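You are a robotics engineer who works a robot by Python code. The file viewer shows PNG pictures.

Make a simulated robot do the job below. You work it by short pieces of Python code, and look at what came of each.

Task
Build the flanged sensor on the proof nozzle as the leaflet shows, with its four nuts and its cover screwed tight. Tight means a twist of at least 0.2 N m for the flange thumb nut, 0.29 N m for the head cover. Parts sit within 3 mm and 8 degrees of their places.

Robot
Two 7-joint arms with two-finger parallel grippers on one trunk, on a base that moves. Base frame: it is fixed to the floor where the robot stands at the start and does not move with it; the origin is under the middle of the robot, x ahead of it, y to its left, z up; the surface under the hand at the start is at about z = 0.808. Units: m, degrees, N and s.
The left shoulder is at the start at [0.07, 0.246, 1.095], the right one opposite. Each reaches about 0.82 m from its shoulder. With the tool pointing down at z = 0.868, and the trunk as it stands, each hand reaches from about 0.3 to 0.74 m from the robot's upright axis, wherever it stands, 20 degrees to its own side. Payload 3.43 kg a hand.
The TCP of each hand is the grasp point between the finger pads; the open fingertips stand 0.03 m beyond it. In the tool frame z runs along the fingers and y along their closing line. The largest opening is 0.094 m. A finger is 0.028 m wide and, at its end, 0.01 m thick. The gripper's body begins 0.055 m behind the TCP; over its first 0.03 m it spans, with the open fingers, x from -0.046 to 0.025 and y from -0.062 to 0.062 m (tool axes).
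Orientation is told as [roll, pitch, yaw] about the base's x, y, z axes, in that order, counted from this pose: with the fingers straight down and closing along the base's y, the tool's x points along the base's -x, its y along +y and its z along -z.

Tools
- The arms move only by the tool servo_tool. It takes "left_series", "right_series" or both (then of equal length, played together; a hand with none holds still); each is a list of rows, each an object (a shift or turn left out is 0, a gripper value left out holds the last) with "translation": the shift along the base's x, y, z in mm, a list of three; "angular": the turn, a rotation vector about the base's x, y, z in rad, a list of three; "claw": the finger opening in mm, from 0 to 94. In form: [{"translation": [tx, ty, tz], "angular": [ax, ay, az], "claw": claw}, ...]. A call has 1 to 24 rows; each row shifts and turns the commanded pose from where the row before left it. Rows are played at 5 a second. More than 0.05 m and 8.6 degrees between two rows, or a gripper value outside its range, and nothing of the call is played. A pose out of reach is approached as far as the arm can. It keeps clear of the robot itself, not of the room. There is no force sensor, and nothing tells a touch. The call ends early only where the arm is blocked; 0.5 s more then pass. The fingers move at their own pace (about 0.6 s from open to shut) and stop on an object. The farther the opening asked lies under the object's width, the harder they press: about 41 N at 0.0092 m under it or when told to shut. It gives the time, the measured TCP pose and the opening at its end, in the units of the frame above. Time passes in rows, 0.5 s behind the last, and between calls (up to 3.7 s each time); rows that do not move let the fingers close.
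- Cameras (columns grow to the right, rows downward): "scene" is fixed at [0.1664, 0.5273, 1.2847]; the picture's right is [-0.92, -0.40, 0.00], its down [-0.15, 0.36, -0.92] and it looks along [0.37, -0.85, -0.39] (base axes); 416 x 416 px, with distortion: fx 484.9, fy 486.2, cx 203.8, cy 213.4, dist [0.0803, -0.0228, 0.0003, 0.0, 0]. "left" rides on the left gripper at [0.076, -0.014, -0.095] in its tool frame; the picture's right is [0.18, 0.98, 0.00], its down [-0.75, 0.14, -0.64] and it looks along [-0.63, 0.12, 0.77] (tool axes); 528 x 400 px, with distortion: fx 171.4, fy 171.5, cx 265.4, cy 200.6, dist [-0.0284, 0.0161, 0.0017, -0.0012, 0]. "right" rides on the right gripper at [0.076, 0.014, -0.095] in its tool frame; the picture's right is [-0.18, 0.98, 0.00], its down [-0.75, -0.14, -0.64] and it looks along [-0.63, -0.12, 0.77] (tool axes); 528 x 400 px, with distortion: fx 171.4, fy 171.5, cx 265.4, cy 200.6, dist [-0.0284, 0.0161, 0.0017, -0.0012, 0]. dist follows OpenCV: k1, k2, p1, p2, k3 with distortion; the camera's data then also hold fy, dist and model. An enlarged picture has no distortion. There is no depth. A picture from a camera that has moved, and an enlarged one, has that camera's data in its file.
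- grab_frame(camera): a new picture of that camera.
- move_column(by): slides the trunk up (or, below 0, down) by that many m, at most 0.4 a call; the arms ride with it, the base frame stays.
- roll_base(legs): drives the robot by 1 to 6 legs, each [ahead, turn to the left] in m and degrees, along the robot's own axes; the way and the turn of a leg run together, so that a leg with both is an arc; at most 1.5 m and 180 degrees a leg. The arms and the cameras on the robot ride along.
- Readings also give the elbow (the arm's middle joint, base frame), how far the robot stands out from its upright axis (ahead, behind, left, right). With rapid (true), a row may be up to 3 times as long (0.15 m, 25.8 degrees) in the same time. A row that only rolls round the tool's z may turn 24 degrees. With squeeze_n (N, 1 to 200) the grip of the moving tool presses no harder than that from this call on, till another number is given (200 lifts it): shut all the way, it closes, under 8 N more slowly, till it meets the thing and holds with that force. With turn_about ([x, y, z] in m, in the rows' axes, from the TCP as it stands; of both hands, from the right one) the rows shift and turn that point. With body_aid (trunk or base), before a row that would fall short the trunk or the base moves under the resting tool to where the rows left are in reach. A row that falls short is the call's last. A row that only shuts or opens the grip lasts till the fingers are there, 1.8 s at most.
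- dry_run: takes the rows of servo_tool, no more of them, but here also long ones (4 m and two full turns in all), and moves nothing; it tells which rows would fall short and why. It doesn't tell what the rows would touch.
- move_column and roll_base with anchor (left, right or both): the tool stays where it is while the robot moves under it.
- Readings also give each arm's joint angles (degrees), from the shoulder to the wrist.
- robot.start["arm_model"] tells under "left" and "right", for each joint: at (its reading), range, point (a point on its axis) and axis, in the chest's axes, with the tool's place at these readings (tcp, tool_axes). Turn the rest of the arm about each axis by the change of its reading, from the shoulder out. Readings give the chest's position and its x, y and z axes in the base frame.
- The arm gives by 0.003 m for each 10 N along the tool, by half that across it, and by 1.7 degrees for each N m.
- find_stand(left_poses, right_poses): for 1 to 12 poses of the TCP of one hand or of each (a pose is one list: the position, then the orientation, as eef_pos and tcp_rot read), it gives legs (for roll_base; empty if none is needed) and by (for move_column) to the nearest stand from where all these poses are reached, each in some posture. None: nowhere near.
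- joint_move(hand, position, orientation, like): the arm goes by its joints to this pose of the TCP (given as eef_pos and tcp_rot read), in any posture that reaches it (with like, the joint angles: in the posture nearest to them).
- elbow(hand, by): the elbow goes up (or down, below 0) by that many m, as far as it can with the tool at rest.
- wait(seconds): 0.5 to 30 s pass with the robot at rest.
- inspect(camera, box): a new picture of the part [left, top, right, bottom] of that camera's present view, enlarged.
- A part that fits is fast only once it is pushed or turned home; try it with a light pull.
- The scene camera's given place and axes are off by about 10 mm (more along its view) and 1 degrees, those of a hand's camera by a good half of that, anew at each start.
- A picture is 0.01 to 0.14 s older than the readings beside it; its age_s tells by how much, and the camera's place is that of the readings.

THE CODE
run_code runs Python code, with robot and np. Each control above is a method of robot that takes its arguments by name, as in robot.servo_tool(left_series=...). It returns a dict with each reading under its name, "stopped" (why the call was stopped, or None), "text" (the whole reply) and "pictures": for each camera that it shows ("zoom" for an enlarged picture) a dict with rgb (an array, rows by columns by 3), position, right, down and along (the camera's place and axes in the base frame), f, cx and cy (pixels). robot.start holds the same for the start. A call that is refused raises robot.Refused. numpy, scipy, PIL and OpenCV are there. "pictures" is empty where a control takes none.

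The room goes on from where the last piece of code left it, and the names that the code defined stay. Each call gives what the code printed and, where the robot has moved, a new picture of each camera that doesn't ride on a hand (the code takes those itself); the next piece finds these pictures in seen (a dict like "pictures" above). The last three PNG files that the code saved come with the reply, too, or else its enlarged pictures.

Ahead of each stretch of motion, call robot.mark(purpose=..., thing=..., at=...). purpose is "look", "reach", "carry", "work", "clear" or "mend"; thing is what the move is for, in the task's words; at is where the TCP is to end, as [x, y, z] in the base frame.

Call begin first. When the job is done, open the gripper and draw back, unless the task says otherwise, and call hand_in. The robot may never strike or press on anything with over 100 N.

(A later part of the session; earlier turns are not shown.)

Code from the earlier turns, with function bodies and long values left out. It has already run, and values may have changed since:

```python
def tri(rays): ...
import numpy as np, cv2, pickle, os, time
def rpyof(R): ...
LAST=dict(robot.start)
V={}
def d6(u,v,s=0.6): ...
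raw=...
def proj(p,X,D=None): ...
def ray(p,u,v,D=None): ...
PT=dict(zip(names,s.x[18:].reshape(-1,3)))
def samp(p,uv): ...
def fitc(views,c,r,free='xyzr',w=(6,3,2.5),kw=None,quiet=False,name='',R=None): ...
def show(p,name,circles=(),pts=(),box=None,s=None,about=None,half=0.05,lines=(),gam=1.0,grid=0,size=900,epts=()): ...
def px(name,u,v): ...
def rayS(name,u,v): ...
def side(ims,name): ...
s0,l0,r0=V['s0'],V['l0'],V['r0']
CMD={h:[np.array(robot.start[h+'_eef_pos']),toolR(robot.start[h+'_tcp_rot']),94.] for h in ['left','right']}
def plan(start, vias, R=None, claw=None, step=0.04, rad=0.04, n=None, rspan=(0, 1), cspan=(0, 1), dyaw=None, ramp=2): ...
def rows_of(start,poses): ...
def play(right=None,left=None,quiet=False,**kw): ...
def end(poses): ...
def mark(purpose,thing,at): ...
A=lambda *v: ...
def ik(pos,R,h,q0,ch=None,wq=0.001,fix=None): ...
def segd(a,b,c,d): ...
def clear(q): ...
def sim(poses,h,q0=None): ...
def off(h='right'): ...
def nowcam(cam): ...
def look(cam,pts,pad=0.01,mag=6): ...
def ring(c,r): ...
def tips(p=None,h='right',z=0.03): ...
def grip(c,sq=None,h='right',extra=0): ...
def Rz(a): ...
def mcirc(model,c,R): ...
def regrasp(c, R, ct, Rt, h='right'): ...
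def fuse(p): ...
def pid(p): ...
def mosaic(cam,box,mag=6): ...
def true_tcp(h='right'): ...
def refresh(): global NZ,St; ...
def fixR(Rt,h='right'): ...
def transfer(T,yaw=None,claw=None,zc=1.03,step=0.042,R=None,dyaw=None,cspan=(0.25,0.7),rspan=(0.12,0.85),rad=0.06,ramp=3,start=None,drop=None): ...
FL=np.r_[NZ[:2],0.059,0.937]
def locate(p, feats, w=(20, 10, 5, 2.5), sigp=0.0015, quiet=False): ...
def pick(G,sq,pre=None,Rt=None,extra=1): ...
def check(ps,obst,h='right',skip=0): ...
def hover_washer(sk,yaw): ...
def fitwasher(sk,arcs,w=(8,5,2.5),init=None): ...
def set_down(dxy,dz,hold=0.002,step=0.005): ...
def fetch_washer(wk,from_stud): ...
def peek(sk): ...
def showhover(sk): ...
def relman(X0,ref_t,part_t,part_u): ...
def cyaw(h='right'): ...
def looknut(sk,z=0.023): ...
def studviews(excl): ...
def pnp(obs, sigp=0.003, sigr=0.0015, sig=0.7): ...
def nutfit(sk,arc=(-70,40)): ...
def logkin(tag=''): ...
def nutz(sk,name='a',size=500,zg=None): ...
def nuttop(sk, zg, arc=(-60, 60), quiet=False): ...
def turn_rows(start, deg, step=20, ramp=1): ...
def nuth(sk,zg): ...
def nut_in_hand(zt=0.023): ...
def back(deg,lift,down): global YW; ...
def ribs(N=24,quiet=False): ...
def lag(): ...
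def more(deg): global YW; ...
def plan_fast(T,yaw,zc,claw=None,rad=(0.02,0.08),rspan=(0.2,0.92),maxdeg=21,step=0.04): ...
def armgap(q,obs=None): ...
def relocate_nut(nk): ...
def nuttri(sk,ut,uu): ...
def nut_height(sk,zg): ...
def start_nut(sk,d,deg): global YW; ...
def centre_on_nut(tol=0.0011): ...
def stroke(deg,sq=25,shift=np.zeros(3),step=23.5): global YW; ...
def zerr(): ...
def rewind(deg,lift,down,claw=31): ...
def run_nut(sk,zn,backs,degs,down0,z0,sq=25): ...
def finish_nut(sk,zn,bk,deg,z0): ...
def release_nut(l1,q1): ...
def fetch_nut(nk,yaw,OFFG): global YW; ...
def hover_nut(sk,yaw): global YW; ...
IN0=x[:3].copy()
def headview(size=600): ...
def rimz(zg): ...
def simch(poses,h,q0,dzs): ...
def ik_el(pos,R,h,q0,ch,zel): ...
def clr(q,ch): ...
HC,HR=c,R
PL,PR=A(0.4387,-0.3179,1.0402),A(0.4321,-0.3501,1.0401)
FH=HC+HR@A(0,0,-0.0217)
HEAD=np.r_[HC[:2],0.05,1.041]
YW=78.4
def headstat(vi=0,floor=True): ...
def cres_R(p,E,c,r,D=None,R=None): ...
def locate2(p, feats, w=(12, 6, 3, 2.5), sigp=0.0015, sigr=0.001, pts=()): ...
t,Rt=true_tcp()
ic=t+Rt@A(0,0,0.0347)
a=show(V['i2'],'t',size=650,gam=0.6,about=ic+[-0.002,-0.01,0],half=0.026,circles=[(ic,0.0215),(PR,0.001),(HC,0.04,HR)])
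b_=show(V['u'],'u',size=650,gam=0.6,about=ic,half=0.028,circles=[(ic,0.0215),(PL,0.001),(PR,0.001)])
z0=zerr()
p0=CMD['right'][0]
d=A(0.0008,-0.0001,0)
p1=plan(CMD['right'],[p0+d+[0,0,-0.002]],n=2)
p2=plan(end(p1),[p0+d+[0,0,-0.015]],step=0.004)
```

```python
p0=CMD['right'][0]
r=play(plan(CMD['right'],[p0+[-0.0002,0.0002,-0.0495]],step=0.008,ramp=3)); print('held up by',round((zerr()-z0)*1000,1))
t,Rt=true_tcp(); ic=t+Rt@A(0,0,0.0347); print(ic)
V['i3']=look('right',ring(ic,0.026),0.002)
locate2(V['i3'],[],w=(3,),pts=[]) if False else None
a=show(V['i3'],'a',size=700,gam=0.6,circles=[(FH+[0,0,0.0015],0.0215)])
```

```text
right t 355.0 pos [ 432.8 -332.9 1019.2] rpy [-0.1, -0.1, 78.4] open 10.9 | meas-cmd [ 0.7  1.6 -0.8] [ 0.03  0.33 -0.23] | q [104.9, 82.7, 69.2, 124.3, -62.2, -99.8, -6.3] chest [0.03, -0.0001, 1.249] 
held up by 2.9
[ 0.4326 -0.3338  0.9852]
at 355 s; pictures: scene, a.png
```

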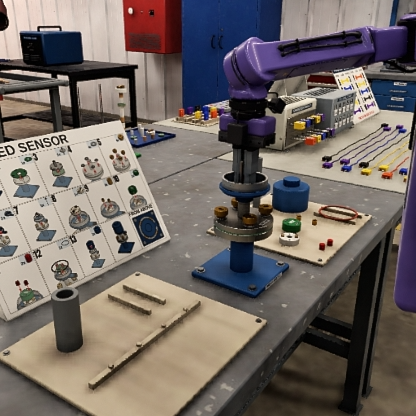

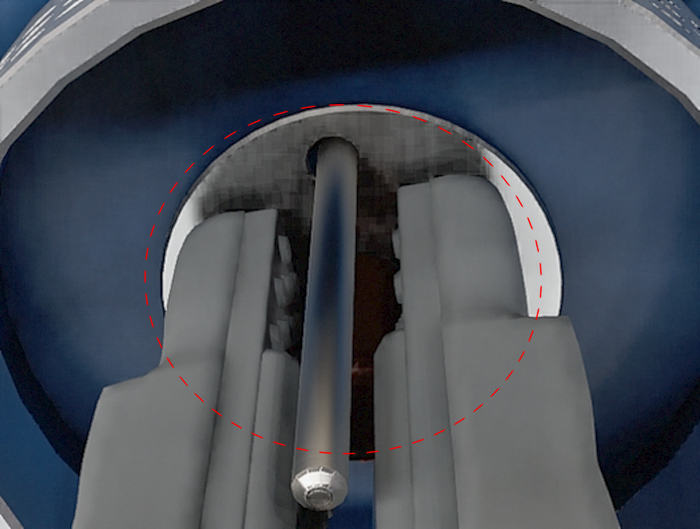

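```python
for k in ['sp1','sp2','cap1','cap2','knob']:
    PT[k],e=tri([ray(V[c_],*d6(*uv)) for c_,uv in raw[k].items()]); print(k,PT[k],e)
print({k:np.round(PT[k]*1000,2) for k in ['block','bh1','bh2','th1','th2']})
xb,_=fitc([r0,s0],PT['block'],0.0215,'r',kw=[dict(pol=-1),dict(pol=-1,arc=(200,360))],name='block outer')
TX=(PT['th1']+PT['th2'])/2
xt,_=fitc([r0,s0],TX,0.0215,'r',kw=[dict(arc=(-90,90)),dict(arc=(220,350))],name='tx outer')
byaw=-np.degrees(np.arctan2(*(PT['bh1']-PT['bh2'])[:2])); tyaw=-np.degrees(np.arctan2(*(PT['th1']-PT['th2'])[:2])); print(byaw,tyaw)
GL=[np.r_[HC[:2]+Rz(-11.8)[:2,1]*-s_,0.013,0.992] for s_ in(0.055,0.07,0.08)]
mark('clear','measuring insert',CMD['right'][0]+[0,0,0.08])
r=play([(CMD['right'][0]+[0,0,0.002],CMD['right'][1],19)],squeeze_n=20)
OFF=A(0.0025,0.0,-0.003)
Gb=np.r_[PT['block'][:2],PT['block'][2]-0.010+0.031]
ps=transfer(Gb-OFF,90+byaw,56,zc=1.13,rad=[0.04,0.07],cspan=(0.35,0.351),rspan=(0.25,0.8),dyaw=90+byaw-YW)
print(len(ps),check(ps,[np.r_[PL[:2],0.002,1.041],np.r_[PR[:2],0.002,1.041],FL,*GL]),check(ps,[HEAD],skip=5))
o=sim(ps,'right'); print(np.round(o[-1][0]),round(max(e for q,e in o),2))
txt=robot.dry_run(right_series=rows_of(CMD['right'],ps))['text']; print(txt)
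```

```text
sp1 [ 0.3408 -0.6312  0.8171] [np.float64(0.1), np.float64(0.1)]
sp2 [ 0.3825 -0.6429  0.8172] [np.float64(0.4), np.float64(0.4)]
cap1 [ 0.2984 -0.496   0.8178] [np.float64(0.1), np.float64(0.1)]
cap2 [ 0.2856 -0.5251  0.8173] [np.float64(0.0), np.float64(0.0)]
knob [ 0.4267 -0.7312  0.8838] [np.float64(0.8), np.float64(0.8)]
{'block': array([ 374.43, -503.4 ,  819.27]), 'bh1': array([ 370.7 , -487.3 ,  819.27]), 'bh2': array([ 378.17, -519.49,  819.28]), 'th1': array([ 391.82, -563.03,  825.3 ]), 'th2': array([ 381.98, -594.56,  825.3 ])}
block outer [ 374.43 -503.4   819.27   22.95] [(114, 114, 0.15), (33, 35, 0.14)]
tx outer [ 386.9  -578.79  825.3    22.69] [(50, 54, 0.17), (30, 30, 0.45)]
13.054006044201264 -17.3244229198199
right t 356.4 pos [ 433.1 -332.4 1019.5] rpy [-0.2, -0.1, 78.4] open 18.9 | meas-cmd [ 1.   2.1 -2.5] [ 0.01  0.23 -0.24] | q [105.1, 82.8, 69.2, 124.5, -62.1, -99.8, -6.1] chest [0.031, -0.0006, 1.2485] 
16 [8, 7, 53, 28, 43, 53] [55]
[131. 105.  22. 105. -87. -76. -71.] 0.0
every row is in reach
at 356 s; pictures: scene
```

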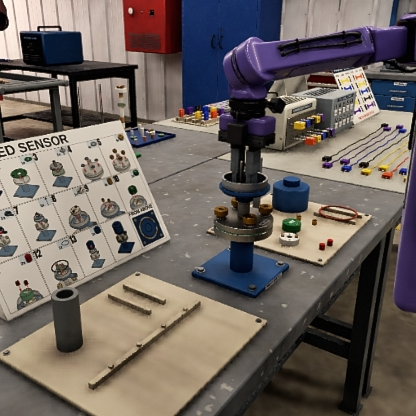

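```python
mark('reach','terminal block',Gb); r=play(ps); YW=90+byaw
BK=PT['block'].copy()
V['t']=look('right',ring(BK,0.026),0.002)
locate2(V['t'],[(BK,0.0067,dict(pol=1)),(PT['bh1'],0.0025,dict(pol=1,wmax=8)),(PT['bh2'],0.0025,dict(pol=1,wmax=8))],w=(25,12,6,3),sigp=0.0015)
t,Rt=true_tcp(); print('rel',np.round((t-Gb)*1000,2))
V['s6']=look('scene',np.r_[ring(HC,0.045),[HC+[0,0,0.04]]],0.004)
a=show(V['t'],'',size=600,gam=0.8,circles=[(BK,0.023),(BK,0.0067),(PT['bh1'],0.0025),(PT['bh2'],0.0025)],lines=tips());b_=show(V['s6'],'u',size=700,gam=0.6,circles=[(HC,0.04,HR),(PL,0.001),(PR,0.001),(np.r_[FH[:2],1.006],0.0055)]); side([a,b_],'a'); os.remove('u.png')
```

```text
right t 360.8 pos [ 374.1 -501.6  840.8] rpy [0.3, 0.3, 102.5] open 55.8 | meas-cmd [ 2.2  1.8 -2.5] [-0.36  0.23 -0.55] | q [107.0, 94.5, 38.5, 104.0, -83.8, -65.5, -71.0] chest [0.0316, -0.0004, 1.2501] 
hand err [ 1.73 -1.   -0.19] [ 0.01  0.   -0.01] ['94/97(+0.1)', '25/32(+0.7)', '29/40(+0.8)'] [] true-cmd [ 2.84 -0.33 -2.37]
rel [ 0.34 -0.33  0.63]
at 361 s; pictures: scene, a.png
```

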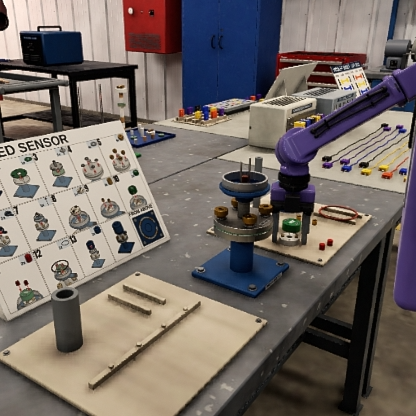

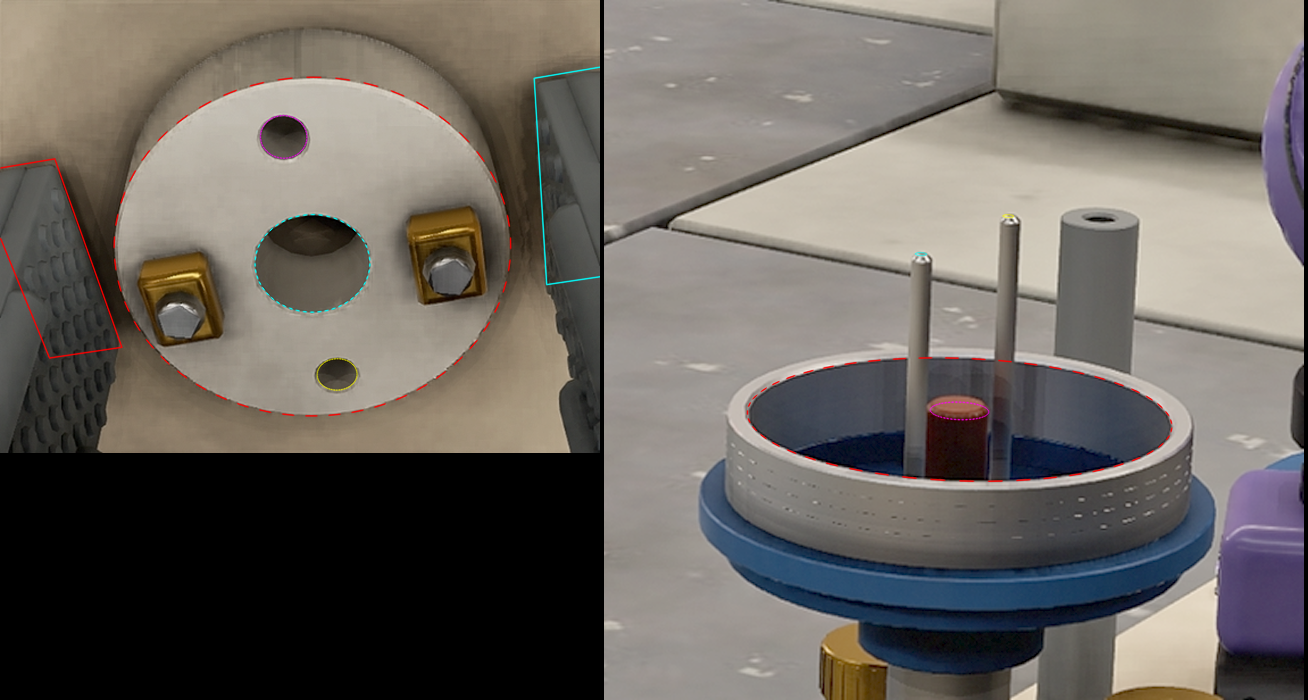

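```python
r=grip(0,25); assert 0.044<LAST['right_opening']<0.047
OFF=A(0.0028,0.0,-0.003); PM=(PL+PR)/2+[-0.0002,0,0]; PYAW=-11.6
def to_posts(thing,dz_tcp,yaw,xy=None,rad_obj=0.035,zfin=None):
    # dz_tcp: TCP over the held part's lowest point
    global YW
    xy=PM[:2] if xy is None else xy
    T=np.r_[xy,PM[2]+0.005+dz_tcp]-OFF
    ps=transfer(T,yaw,zc=T[2]+0.022,rad=[0.07,0.02],step=0.036,dyaw=yaw-YW,rspan=(0.15,0.8))
    for p,R_,c_ in ps:
        q=p+OFF; zb=q[2]-dz_tcp; dd=np.linalg.norm(q[:2]-HC[:2])
        assert zb>1.0435 or dd>0.02+rad_obj+0.01,(q,dd); assert zb>1.012 or dd>0.059+rad_obj+0.005,(q,dd)
        assert zb>0.998 or min(np.linalg.norm(q[:2]-g[:2]) for g in GL)>0.013+rad_obj+0.005,(q,dd)
    txt=robot.dry_run(right_series=rows_of(CMD['right'],ps))['text']; assert 'every row' in txt,txt
    mark('carry',thing,np.r_[xy,zfin]); r=play(ps); YW=yaw
to_posts('terminal block',0.0368,90+PYAW+0.5,zfin=1.021)
t,Rt=true_tcp(); bc=t+Rt@A(0,0,0.0216)
V['t']=look('right',np.r_[ring(bc,0.024),ring(HC,0.042)],0.002); V['u']=look('scene',[bc,PM-[0,0,0.01]],0.028)
a=show(V['t'],'t',size=800,gam=0.7,circles=[(bc,0.0067),(HC,0.04,HR),(PR,0.001),(PR-[0,0,0.055],0.002)]);b_=show(V['u'],'u',size=650,gam=0.6,about=bc-[0,0,0.012],half=0.032,circles=[(bc,0.023),(PL,0.001),(PR,0.001)]); side([a,b_],'a'); os.remove('t.png'); os.remove('u.png')
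```

```text
right t 361.7 pos [ 374.2 -501.6  840.7] rpy [0.3, 0.0, 103.0] open 44.8 | meas-cmd [ 2.3  1.8 -2.6] [-0.07  0.29 -0.05] | q [107.0, 94.6, 38.5, 104.0, -83.5, -65.4, -71.7] chest [0.0317, -0.0005, 1.2501] 
right t 365.8 pos [ 434.6 -333.  1083.2] rpy [0.1, 0.1, 78.8] open 44.8 | meas-cmd [ 2.2  1.  -1.7] [-0.08  0.12 -0.1 ] | q [115.4, 82.6, 69.4, 124.4, -49.5, -111.2, -1.4] chest [0.0317, -0.0004, 1.2501]
at 366 s; pictures: scene, a.png
```

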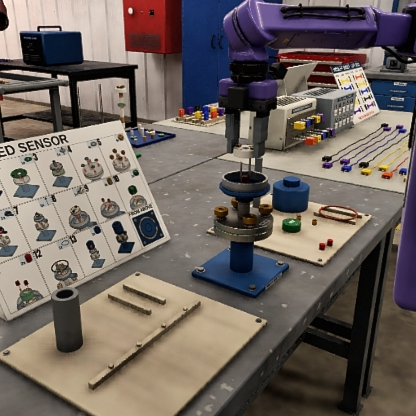

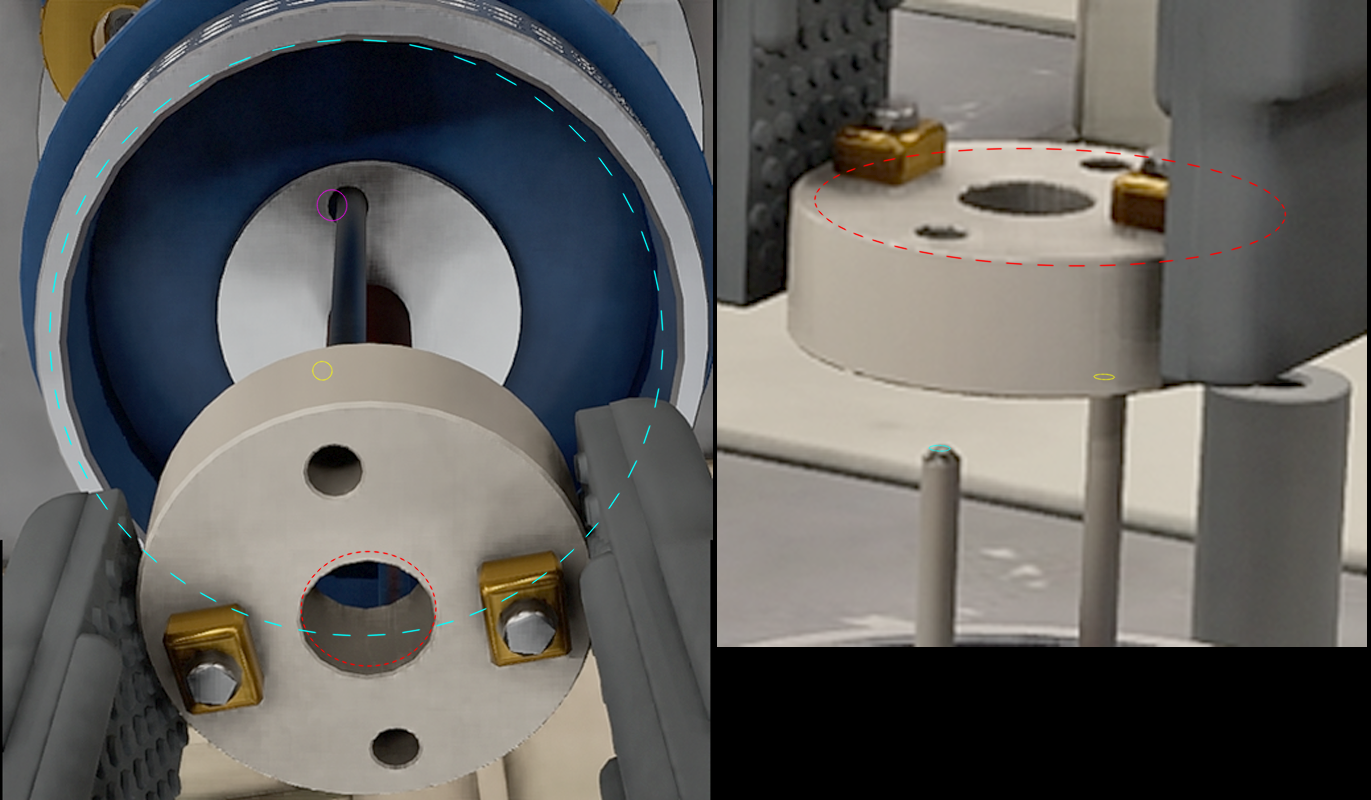

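```python
PLATE=np.r_[FH[:2],0.985]
locate2(V['t'],[(HC,0.04,dict(pol=1,R=HR,arc=(150,365))),(PLATE,0.0219,dict(pol=-1,arc=(160,350),wmax=10))],w=(20,10,5,3),sigp=0.0012)
def holes2(ct,cu,r,free='xyz',pol=1):
    X,e=tri([rayS('t',*ct),rayS('u',*cu)]); x,_=fitc([V['t'],V['u']],X,r,free,w=(4,2.5),kw=[dict(pol=pol)]*2,name='hole'); return x[:3]
hc_=holes2((366.5,618),(1027-717,199),0.0067); hR=holes2((333,470),(1104-717,163),0.0026); hL=holes2((396,748),(941-717,232),0.0026)
def report(hL,hR):
    m=(hL+hR)/2; yw=-np.degrees(np.arctan2(*(hL-hR)[:2])); t,Rt=true_tcp()
    print('mid-posts',np.round((m-PM)*1000,2),'yaw',round(yw,2),'vs',PYAW,'span',round(np.linalg.norm(hL-hR)*1000,2),'dz',round((hL-hR)[2]*1000,2),'in hand',np.round(Rt.T@(m-t)*1000,2),'rpy',np.round(rpyof(Rt),2)); return m,yw
m,yw=report(hL,hR); print(np.round((hc_-PM)*1000,2))
def posts_scene():
    # sideways place of each post near its top, in the scene picture, against the model
    out=[]
    for X in (PL,PR):
        o=[]
        for dz in (0.004,0.008,0.012):
            q=proj(V['u'],X-[0,0,dz]+(HR[:,2]-[0,0,1])*-dz)[0]; s=np.arange(-12,12.01,0.25); I=samp(V['u'],np.stack([q[0]+s,q[1]+0*s],1)).mean(-1); g=I[4:]-I[:-4]; s2=s[2:-2]
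            L=s2[s2<-3][np.argmax(abs(g[s2<-3]))]; R_=s2[s2>3][np.argmax(abs(g[s2>3]))]; o.append((round(float((L+R_)/2*0.305),2),round(float((R_-L)*0.305),1)))
        out.append(o)
    print('posts (mm right of model, width)',out)
posts_scene()
cs=[(hc_,0.0067),(hL,0.0026),(hR,0.0026),(HC,0.04,HR),(PLATE,0.0219)]
a=show(V['t'],'',size=600,gam=0.7,circles=cs,lines=[[PR,PR-HR[:,2]*0.055]]); side([a],'a')
```

```text
hand err [ 2.42  0.31 -3.26] [-0.02 -0.01  0.  ] ['64/66(+0.2)', '32/44(-0.5)'] [] true-cmd [ 3.57  0.7  -5.27]
hole [ 435.73 -334.49 1061.48    6.7 ] [(56, 95, 0.9), (29, 30, 0.44)]
hole [ 432.62 -350.28 1061.63    2.6 ] [(35, 44, 0.53), (21, 23, 0.33)]
hole [ 438.7  -318.52 1061.43    2.6 ] [(24, 35, 0.75), (19, 23, 0.59)]
mid-posts [ 0.46 -0.4  21.38] yaw -10.85 vs -11.6 span 32.35 dz -0.2 in hand [ 1.1   0.03 18.16] rpy [ 0.16  0.12 78.76]
[ 0.53 -0.49 21.33]
posts (mm right of model, width) [[(0.15, 4.0), (0.3, 3.4), (0.3, 3.7)], [(0.5, 3.6), (0.38, 3.7), (0.53, 3.7)]]
at 366 s; pictures: a.png
```

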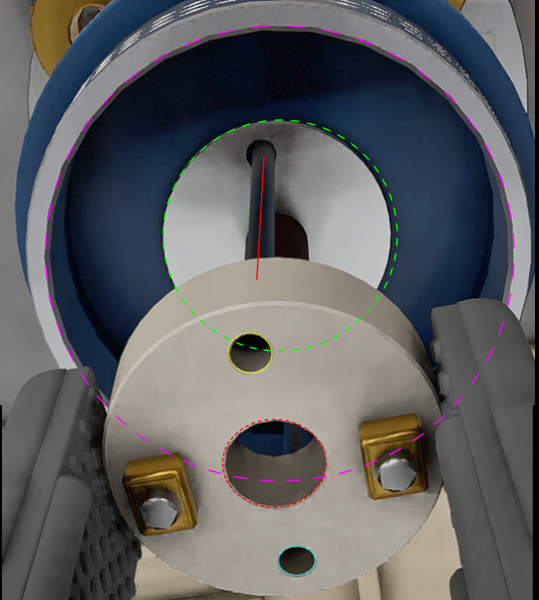

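```python
RIN=0.0407
locate2(V['t'],[(HC,RIN,dict(pol=1,R=HR,arc=(150,365)))],w=(8,5,3),sigp=0.0012)
hc_=holes2((366.5,618),(1027-717,199),0.0067); hR=holes2((333,470),(1104-717,163),0.0026); hL=holes2((396,748),(941-717,232),0.0026)
m,yw=report(hL,hR)
x,_=fitc([V['t']],PLATE,0.0219,'xyr',kw=[dict(pol=-1,arc=(160,350))],name='plate'); print(np.round((x[:3]-FH)*1000,2))
```

```text
hand err [ 1.96 -0.83 -0.41] [ 0. -0. -0.] ['66/66(-0.0)'] [] true-cmd [ 3.11 -0.44 -2.42]
hole [ 435.75 -333.95 1061.65    6.7 ] [(97, 98, 0.24), (30, 30, 0.18)]
hole [ 432.66 -350.13 1061.69    2.6 ] [(38, 43, 0.15), (22, 23, 0.23)]
hole [ 438.9  -317.76 1061.64    2.6 ] [(31, 34, 0.37), (23, 24, 0.4)]
mid-posts [ 0.58  0.05 21.51] yaw -10.92 vs -11.6 span 32.96 dz -0.05 in hand [-0.58 -0.23 20.87] rpy [ 0.18  0.1  78.76]
plate [ 435.37 -333.9   985.     21.56] [(47, 51, 0.1)]
[ 0.48 -0.36  2.03]
at 366 s; pictures: none, as the robot has not moved
```

```python
def slide(thing,dxy,dyaw,first,total,zfin,tol=0.003,step=0.009):
    global YW
    z0=zerr(); p0,R_,c_=CMD['right']; d=np.r_[dxy,0]; R2=Rz(dyaw)@R_; YW+=dyaw
    mark('carry',thing,np.r_[HC[:2],zfin])
    p1=plan(CMD['right'],[p0+d+[0,0,-0.002]],R=R2,n=2); p2=plan(end(p1),[p0+d+[0,0,-first]],step=0.0035)
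    r=play(p1+p2); print('held up by',round((zerr()-z0)*1000,1))
    if zerr()-z0>tol: return False
    if total>first:
        r=play(plan(CMD['right'],[p0+d+[0,0,-total]],step=step,ramp=3)); print('held up by',round((zerr()-z0)*1000,1))
    return True
ok=slide('terminal block',[-0.0007,0.0],-1.0,0.015,0.015,1.021)
V['u']=look('scene',[PM],0.03); show(V['u'],'a',size=500,gam=0.6,about=PM,half=0.032,circles=[(m-[0,0,0.015],0.023)])
```

```text
right t 367.7 pos [ 433.6 -333.8 1066.1] rpy [0.2, 0.1, 77.9] open 44.8 | meas-cmd [ 1.9  0.2 -3.8] [-0.06  0.22 -0.  ] | q [108.4, 83.3, 73.9, 124.9, -52.9, -109.1, -1.6] chest [0.0311, -0.0002, 1.2513] 
held up by -2.1
at 368 s; pictures: scene, a.png
```

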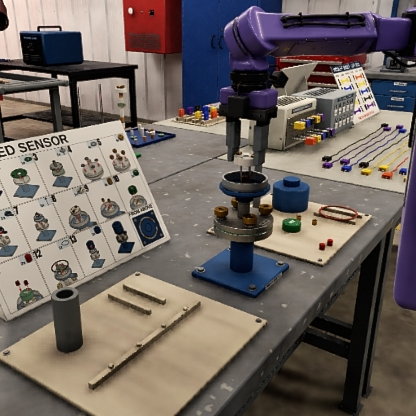

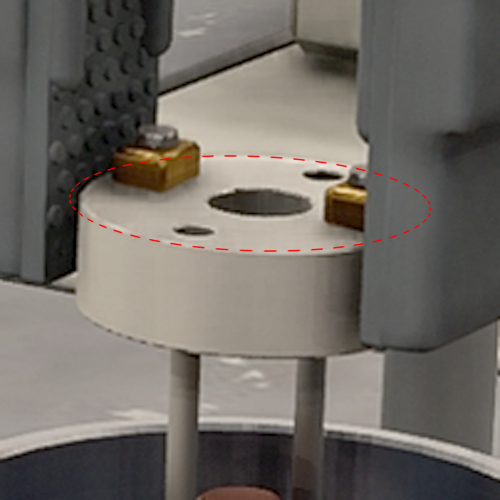

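```python
z0=-0.0027; p0=CMD['right'][0]
r=play(plan(CMD['right'],[p0+[0.0006,0,-0.0472]],step=0.008,ramp=3)); print('held up by',round((zerr()-z0)*1000,1))
t,Rt=true_tcp(); bc=t+Rt@A(0,0,0.0209); print(bc)
V['t']=look('right',ring(bc,0.027),0.002); V['u']=look('scene',[HC],0.03)
a=show(V['t'],'',size=600,gam=0.7,circles=[(bc,0.0067)]);b_=show(V['u'],'',size=550,gam=0.6,about=HC,half=0.04,circles=[(np.r_[FH[:2],1.000],0.023)]); side([a,b_],'a')
```

```text
right t 370.0 pos [ 434.2 -333.4 1021.2] rpy [0.2, 0.1, 77.9] open 44.8 | meas-cmd [ 1.9  0.6 -1.5] [-0.06  0.22 -0.  ] | q [103.7, 82.7, 70.4, 124.2, -62.0, -100.1, -5.7] chest [0.031, 0.0001, 1.2513] 
held up by 1.2
[ 0.433  -0.3334  0.9998]
at 370 s; pictures: scene, a.png
```

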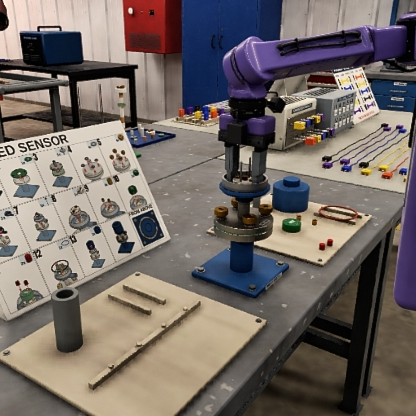

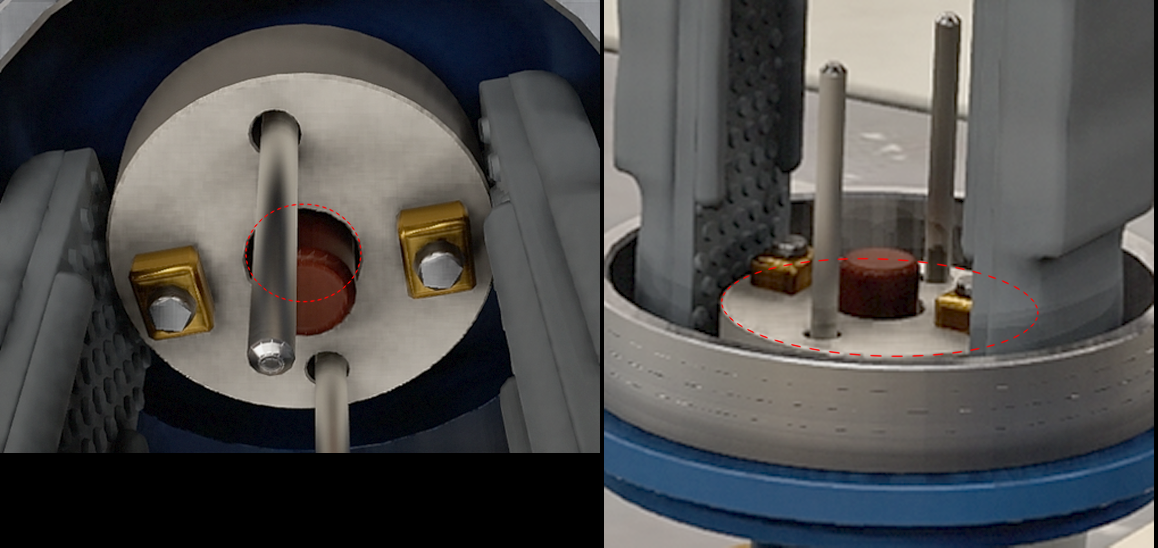

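```python
for k in ['sp1','sp2']:
    x,_=fitc([r0],PT[k],0.00325,'xyr',kw=[dict(pol=1)],name=k); PT[k]=x[:3]
POSTS=[np.r_[PL[:2],0.002,1.041],np.r_[PR[:2],0.002,1.041]]
COVER=np.r_[PT['knob'][:2],0.05,0.885]; TXO=np.r_[TX[:2],0.023,0.829]; STAND2=np.r_[IN0[:2],0.01,0.956]
def go_pick(thing,G,yaw,claw,rel_claw,obst,zc=1.125,relthing=None):
    global YW
    mark('clear',relthing,CMD['right'][0]+[0,0,0.08])
    play([(CMD['right'][0]+[0,0,0.0012],CMD['right'][1],rel_claw)])
    ps=transfer(G-OFF,yaw,claw,zc=zc,rad=[0.04,0.07],cspan=(0.35,0.351),rspan=(0.25,0.8),dyaw=yaw-YW)
    c1=check(ps,POSTS+[FL,*GL]+obst); c2=check(ps,[HEAD],skip=5); print(len(ps),c1,c2); assert min(c1+c2)>2
    txt=robot.dry_run(right_series=rows_of(CMD['right'],ps))['text']; assert 'every row' in txt,txt
    mark('reach',thing,G); r=play(ps); YW=yaw
OFF=A(0.0028,-0.0004,-0.0026)
k='sp1'; G=np.r_[PT[k][:2],0.8171-0.0055+0.031]
go_pick('spacer',G,78,24,50.5,[COVER,TXO,STAND2],relthing='terminal block')
def at_small(k,r,pol=1):
    V['t']=look('right',ring(PT[k],0.012),0.002)
    locate2(V['t'],[(PT[k],r,dict(pol=pol))],w=(30,15,6,3),sigp=0.0008)
    t,Rt=true_tcp(); print('rel',np.round((t-G)*1000,2))
    V['u']=look('scene',[PT[k]],0.02)
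    a=show(V['t'],'t',size=550,gam=0.8,circles=[(PT[k],r)],lines=tips());b_=show(V['u'],'u',size=450,gam=0.7,about=PT[k],half=0.028,circles=[(PT[k],r)],lines=tips()); side([a,b_],'a'); os.remove('t.png'); os.remove('u.png')
at_small(k,0.00325)
```

```text
sp1 [ 340.79 -632.22  817.06    3.26] [(24, 24, 0.02)]
sp2 [ 382.96 -643.52  817.2     3.26] [(24, 24, 0.04)]
right t 370.8 pos [ 434.1 -333.6 1020.7] rpy [0.1, 0.1, 77.3] open 50.6 | meas-cmd [ 1.8  0.4 -3.3] [-0.08  0.12 -0.6 ] | q [103.9, 82.8, 70.4, 124.3, -61.9, -100.2, -5.1] chest [0.0309, -0.0, 1.2513] 
19 [23, 23, 56, 35, 48, 57, 51, 25, 124] [51]
right t 376.1 pos [ 340.7 -630.8  842.6] rpy [0.2, 0.1, 77.7] open 24.4 | meas-cmd [ 2.7  1.  -2.6] [-0.06  0.22 -0.3 ] | q [125.4, 105.9, 30.1, 85.2, -76.8, -74.2, -71.1] chest [0.032, -0.0006, 1.2496] 
hand err [ 1.11  0.3  -0.8 ] [-0. -0.  0.] ['46/46(+0.4)'] [] true-cmd [ 2.7   0.77 -3.16]
rel [-0.1   1.17 -0.56]
at 376 s; pictures: scene, a.png
```

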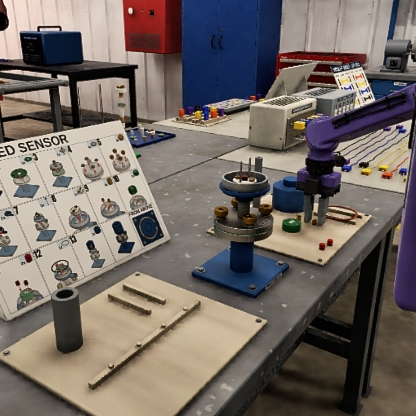

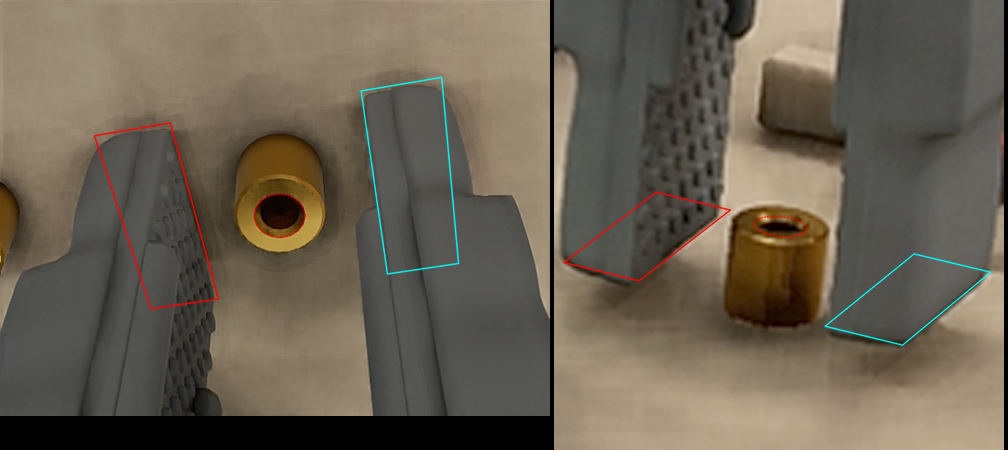

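```python
r=play([(CMD['right'][0]+[0,-0.0008,0.0003],CMD['right'][1],0)],squeeze_n=15); assert 0.010<LAST['right_opening']<0.0125
OFF=A(0.0029,0.0,-0.0026)
PRn=PR+[-0.0004,0,0]; PLn=PL+[-0.0003,0,0]
def hover_small(thing,post,dz_tcp,zt,zfin,rr):
    to_posts(thing,dz_tcp,YW,xy=post[:2],rad_obj=0.025,zfin=zfin)
    t,Rt=true_tcp(); sc=t+Rt@A(0,0,zt)
    V['t']=look('right',np.r_[ring(sc,0.012),ring(HC,0.042)],0.002); V['u']=look('scene',[sc,post-[0,0,0.005]],0.02)
    locate2(V['t'],[(HC,RIN,dict(pol=1,R=HR,arc=(175,340)))],w=(20,10,5,3),sigp=0.001)
    t,Rt=true_tcp(); sc=t+Rt@A(0,0,zt)
    a=show(V['t'],'t',size=650,gam=0.7,about=post+[0,0,0.002],half=0.02,circles=[(sc,rr),(post,0.001)],lines=[[post,post-HR[:,2]*0.035]]);b_=show(V['u'],'u',size=650,gam=0.6,about=post+[0,0,0.005],half=0.02,circles=[(sc,rr),(post,0.001)]); side([a,b_],'a'); os.remove('t.png'); os.remove('u.png')
hover_small('spacer',PRn,0.038,0.0255,1.04,0.00325)
```

```text
right t 377.7 pos [ 340.6 -631.   843.8] rpy [0.3, 0.2, 77.9] open 11.1 | meas-cmd [ 2.6  1.6 -1.7] [-0.13  0.34 -0.1 ] | q [125.5, 105.7, 30.0, 85.1, -76.8, -74.2, -71.3] chest [0.032, -0.0008, 1.2496] 
right t 382.7 pos [ 432.  -348.  1081.7] rpy [0.2, 0.2, 77.9] open 11.1 | meas-cmd [ 3.2  2.1 -4. ] [-0.15  0.24 -0.1 ] | q [116.1, 85.2, 68.9, 124.2, -49.5, -112.6, -2.3] chest [0.0302, 0.0005, 1.25] 
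hand err [ 0.87 -1.46 -1.06] [-0. -0. -0.] ['31/54(+0.3)'] [] true-cmd [ 2.91 -0.3  -4.47]
at 383 s; pictures: scene, a.png
```

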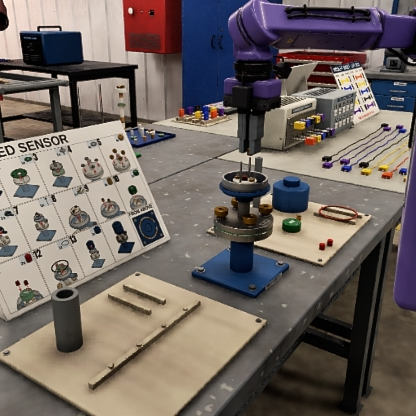

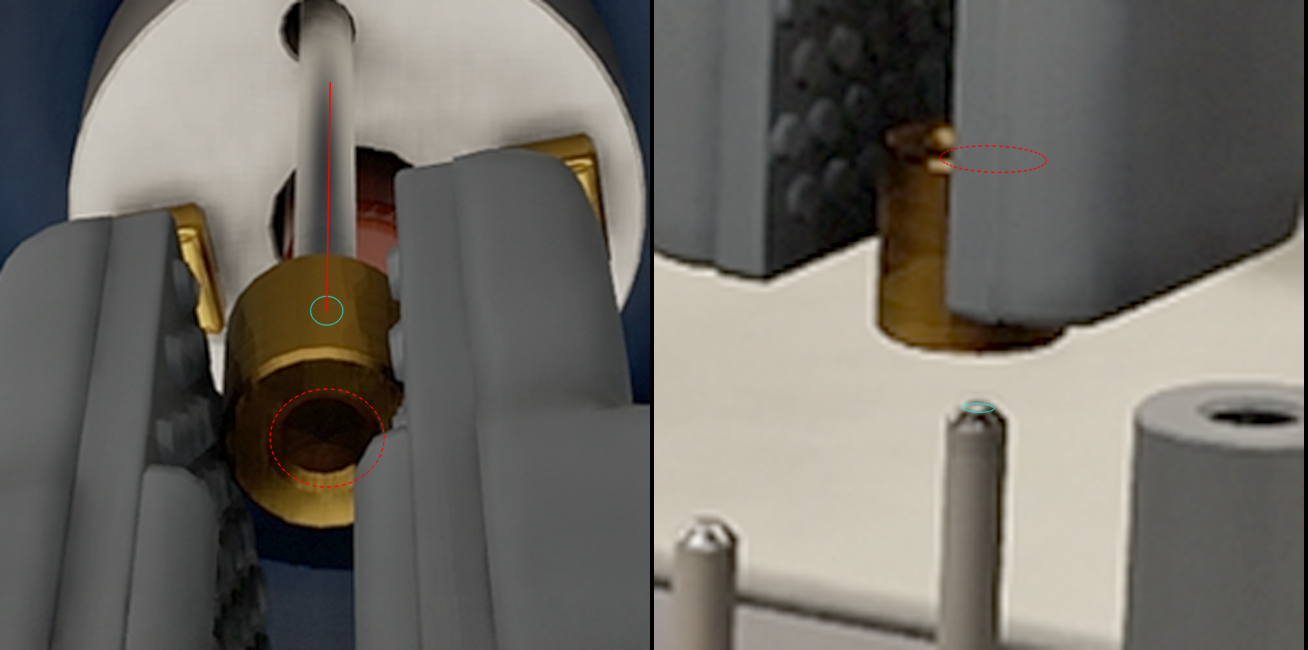

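```python
def small_rel(post,ut,uu):
    c,e=tri([rayS('t',*ut),rayS('u',*uu)]); t,Rt=true_tcp(); print('rel',np.round((c-post)*1000,2),e,'in hand',np.round(Rt.T@(c-t)*1000,2)); return c-post
d=small_rel(PRn,(325,440),(978-654,146)); assert np.linalg.norm(d[:2])<0.003
ok=slide('spacer',-d[:2],0,0.012,0.012,1.04)
V['u']=look('scene',[PRn],0.02); show(V['u'],'a',size=450,gam=0.6,about=PRn,half=0.022)
```

```text
rel [ 0.39 -0.41 16.21] [np.float64(0.5), np.float64(0.5)] in hand [-0.06 -0.5  24.96]
right t 384.6 pos [ 430.7 -348.4 1070.8] rpy [0.2, 0.2, 77.9] open 11.1 | meas-cmd [ 2.3  1.3 -3. ] [-0.15  0.24 -0.1 ] | q [115.0, 85.4, 68.1, 124.4, -51.8, -110.4, -3.4] chest [0.0303, 0.0005, 1.25] 
held up by 1.1
at 385 s; pictures: scene, a.png
```

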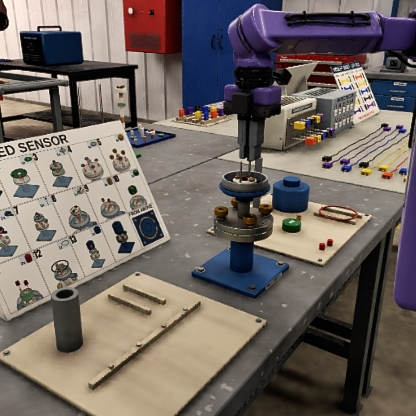

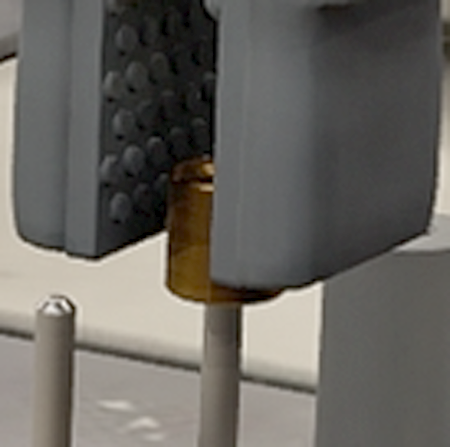

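```python
z0=-0.0033
r=play(plan(CMD['right'],[CMD['right'][0]+[0.0004,0,-0.0295]],step=0.008)); print('held up by',round((zerr()-z0)*1000,1)); assert zerr()-z0<0.003
OFF=A(0.0028,0.0005,-0.003)
k='sp2'; G=np.r_[PT[k][:2],0.8171-0.0055+0.031]
go_pick('spacer',G,78,24,17,[COVER,TXO,STAND2],relthing='spacer')
at_small(k,0.00325)
V['s7']=look('scene',[HC+[0,0,0.01]],0.03); show(V['s7'],'b',size=500,gam=0.6,about=HC+[0,0,0.012],half=0.035,circles=[(np.r_[PRn[:2],1.0125],0.006)])
```

```text
right t 386.2 pos [ 431.1 -348.7 1040.8] rpy [0.2, 0.2, 77.8] open 11.1 | meas-cmd [ 2.3  1.  -3.4] [-0.15  0.24 -0.2 ] | q [112.0, 85.2, 65.8, 124.3, -57.8, -104.4, -6.2] chest [0.0303, 0.0005, 1.25] 
held up by -0.1
right t 387.2 pos [ 431.4 -348.5 1042.7] rpy [0.1, 0.3, 77.9] open 18.2 | meas-cmd [ 2.6  1.2 -2.8] [-0.27  0.16 -0.1 ] | q [112.2, 85.3, 65.9, 124.4, -57.8, -104.6, -6.2] chest [0.0303, 0.0005, 1.25] 
18 [18, 6, 77, 22, 28, 38, 21, 27, 80] [51]
right t 392.0 pos [ 381.4 -643.5  841.3] rpy [0.4, -0.1, 77.8] open 24.4 | meas-cmd [ 1.2  0.5 -4.3] [ 0.18  0.37 -0.2 ] | q [109.2, 87.8, 33.0, 75.2, -60.5, -62.1, -78.4] chest [0.0318, -0.0008, 1.2472] 
hand err [ 1.51 -0.01 -0.94] [-0. -0. -0.] ['46/46(+0.5)'] [] true-cmd [ 2.38  0.4  -5.09]
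rel [-0.42 -0.1  -2.09]
at 392 s; pictures: scene, a.png, b.png
```

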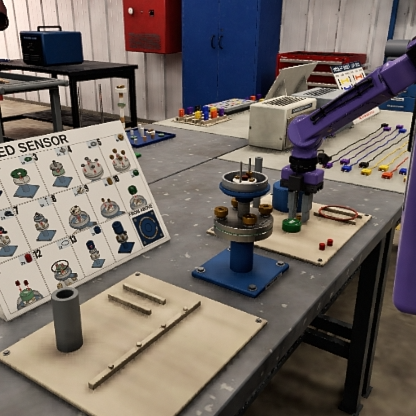

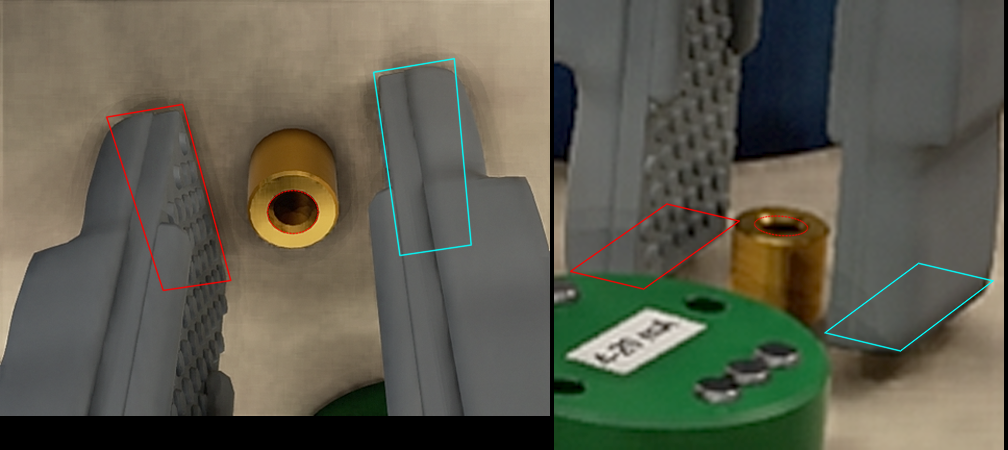

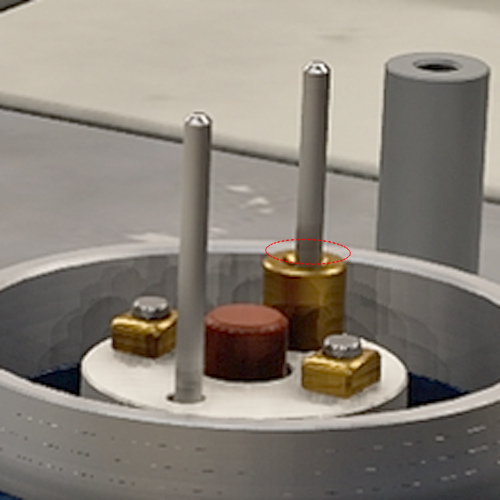

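```python
r=play([(CMD['right'][0]+[0.0003,0,0.0018],CMD['right'][1],24),(CMD['right'][0]+[0.0003,0,0.0018],CMD['right'][1],0)],squeeze_n=15); assert 0.010<LAST['right_opening']<0.0125
OFF=A(0.0031,-0.0003,-0.0035)
hover_small('spacer',PLn,0.038,0.0252,1.04,0.00325)
```

```text
right t 393.4 pos [ 382.7 -643.1  843.6] rpy [0.4, -0.1, 77.6] open 11.1 | meas-cmd [ 2.2  0.9 -3.8] [ 0.18  0.37 -0.4 ] | q [109.7, 88.0, 33.1, 75.2, -60.7, -62.6, -78.0] chest [0.0318, -0.0008, 1.2472] 
right t 398.6 pos [ 437.3 -316.3 1084.8] rpy [0.2, 0.3, 77.6] open 11.1 | meas-cmd [ 2.   1.3 -1.9] [-0.25  0.26 -0.4 ] | q [117.7, 79.6, 66.8, 124.7, -49.5, -109.4, 1.8] chest [0.031, -0.0014, 1.2515] 
hand err [ 1.2  -1.03 -1.48] [-0.   -0.01  0.  ] ['29/48(+0.2)'] [] true-cmd [ 2.62 -0.71 -3.48]
at 399 s; pictures: scene, a.png
```

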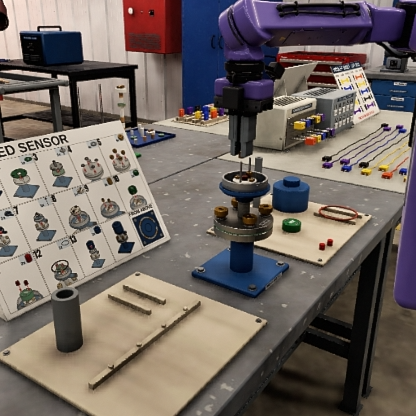

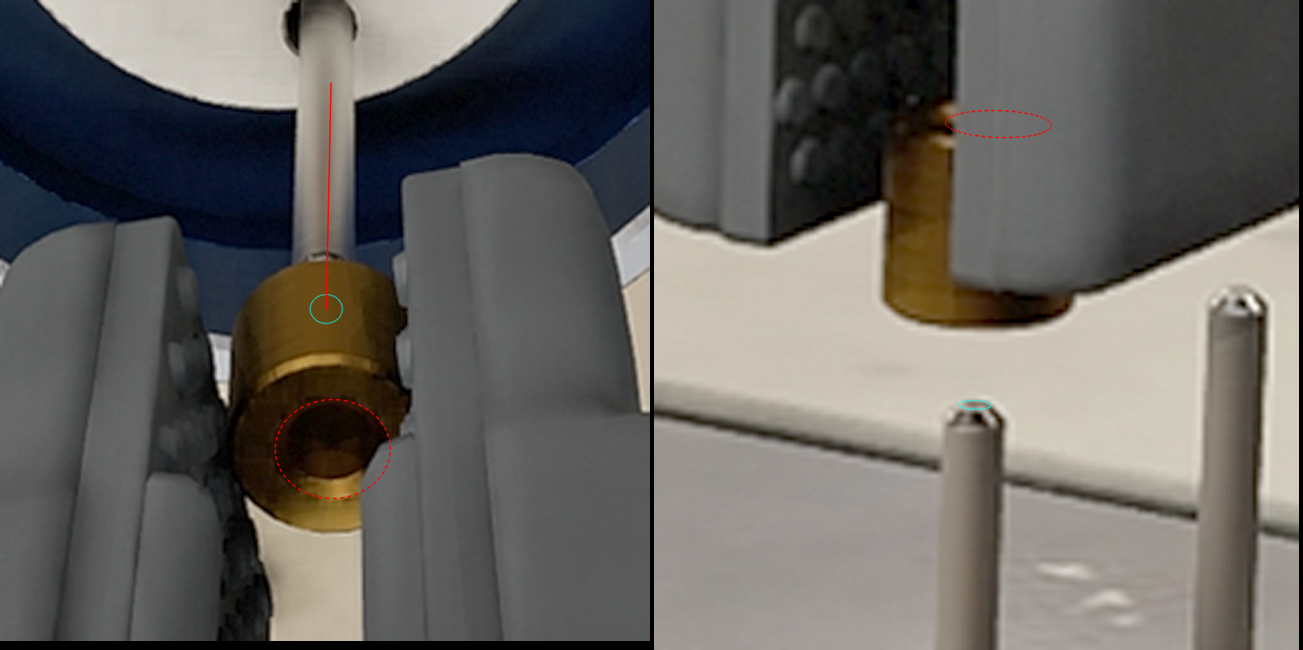

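```python
locate2(V['t'],[(HC,RIN,dict(pol=1,R=HR,arc=(175,340)))],w=(6,4,3),sigp=0.0012,pts=[(PLn,px('t',325,293))])
d=small_rel(PLn,(329,445),(984-654,120)); assert np.linalg.norm(d[:2])<0.003
ok=slide('spacer',-d[:2],0,0.014,0.014,1.04)
V['u']=look('scene',[PLn],0.02); show(V['u'],'a',size=450,gam=0.6,about=PLn,half=0.022)
```

```text
hand err [ 1.17 -1.25  0.84] [-0.02 -0.02  0.01] ['33/47(+0.1)'] [[0.8, 0.4]] true-cmd [ 2.59 -0.93 -1.16]
rel [ 0.01  0.11 18.04] [np.float64(0.1), np.float64(0.1)] in hand [-0.99 -0.44 27.24]
right t 400.4 pos [ 436.4 -316.6 1070.2] rpy [0.2, 0.3, 77.6] open 11.1 | meas-cmd [ 1.1  1.1 -2.5] [-0.25  0.26 -0.4 ] | q [116.2, 79.8, 65.8, 124.9, -52.4, -106.8, 0.5] chest [0.031, -0.0014, 1.2516] 
held up by -0.6
at 400 s; pictures: scene, a.png
```

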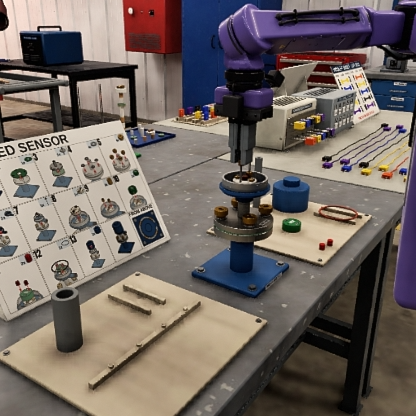

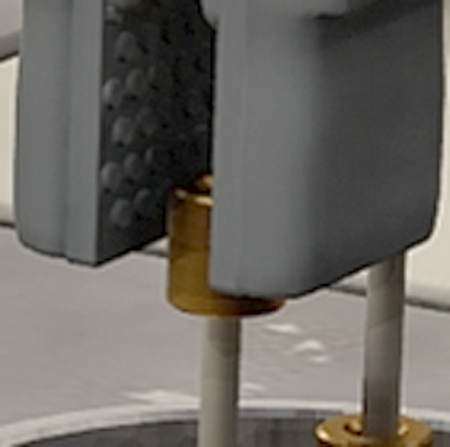

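```python
z0=-0.0028
r=play(plan(CMD['right'],[CMD['right'][0]+[0.0004,0,-0.0292]],step=0.008)); print('held up by',round((zerr()-z0)*1000,1)); assert zerr()-z0<0.003
OFF=A(0.0026,0.0,-0.0035)
G=np.r_[TX[:2],TX[2]-0.012+0.031]
go_pick('transmitter',G,90+tyaw+0.3,56,17,[COVER,STAND2],relthing='spacer')
V['t']=look('right',ring(TX,0.026),0.002)
locate2(V['t'],[(PT['th1'],0.0026,dict(pol=1)),(PT['th2'],0.0026,dict(pol=1))],w=(25,12,6,3),sigp=0.001)
t,Rt=true_tcp(); print('rel',np.round((t-G)*1000,2))
V['s7']=look('scene',[HC+[0,0,0.01]],0.03)
a=show(V['t'],'',size=600,gam=0.8,circles=[(TX,0.023),(PT['th1'],0.0026),(PT['th2'],0.0026)],lines=tips()); b_=show(V['s7'],'u',size=500,gam=0.6,about=HC+[0,0,0.012],half=0.035,circles=[(np.r_[PRn[:2],1.0115],0.006),(np.r_[PLn[:2],1.0115],0.006),(PLn,0.001),(PRn,0.001)]); side([a,b_],'a'); os.remove('u.png')
```

```text
right t 402.2 pos [ 436.9 -316.7 1040.6] rpy [0.2, 0.3, 77.6] open 11.1 | meas-cmd [ 1.2  1.  -2.9] [-0.25  0.26 -0.4 ] | q [113.0, 79.5, 63.8, 124.7, -58.2, -101.3, -1.9] chest [0.031, -0.0013, 1.2516] 
held up by -0.1
right t 402.9 pos [ 438.4 -316.4 1041.4] rpy [0.1, 0.2, 77.6] open 17.3 | meas-cmd [ 2.7  1.3 -3.3] [-0.17  0.14 -0.4 ] | q [113.2, 79.6, 63.9, 124.7, -58.1, -101.5, -1.9] chest [0.031, -0.0014, 1.2516] 
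18 [6, 18, 76, 45, 59, 69, 76, 82] [50]
right t 407.7 pos [ 386.1 -578.4  844.7] rpy [0.5, 0.3, 72.9] open 56.2 | meas-cmd [ 1.8  0.4 -3.1] [-0.14  0.57 -0.08] | q [117.1, 92.5, 29.8, 89.4, -73.3, -65.5, -57.2] chest [0.0313, -0.0017, 1.2486] 
hand err [ 0.99 -1.19 -0.45] [ 0. -0. -0.] ['21/34(+0.5)', '27/41(+0.3)'] [] true-cmd [ 2.26 -0.73 -3.28]
rel [-0.34 -0.73  0.22]
at 408 s; pictures: scene, a.png
```

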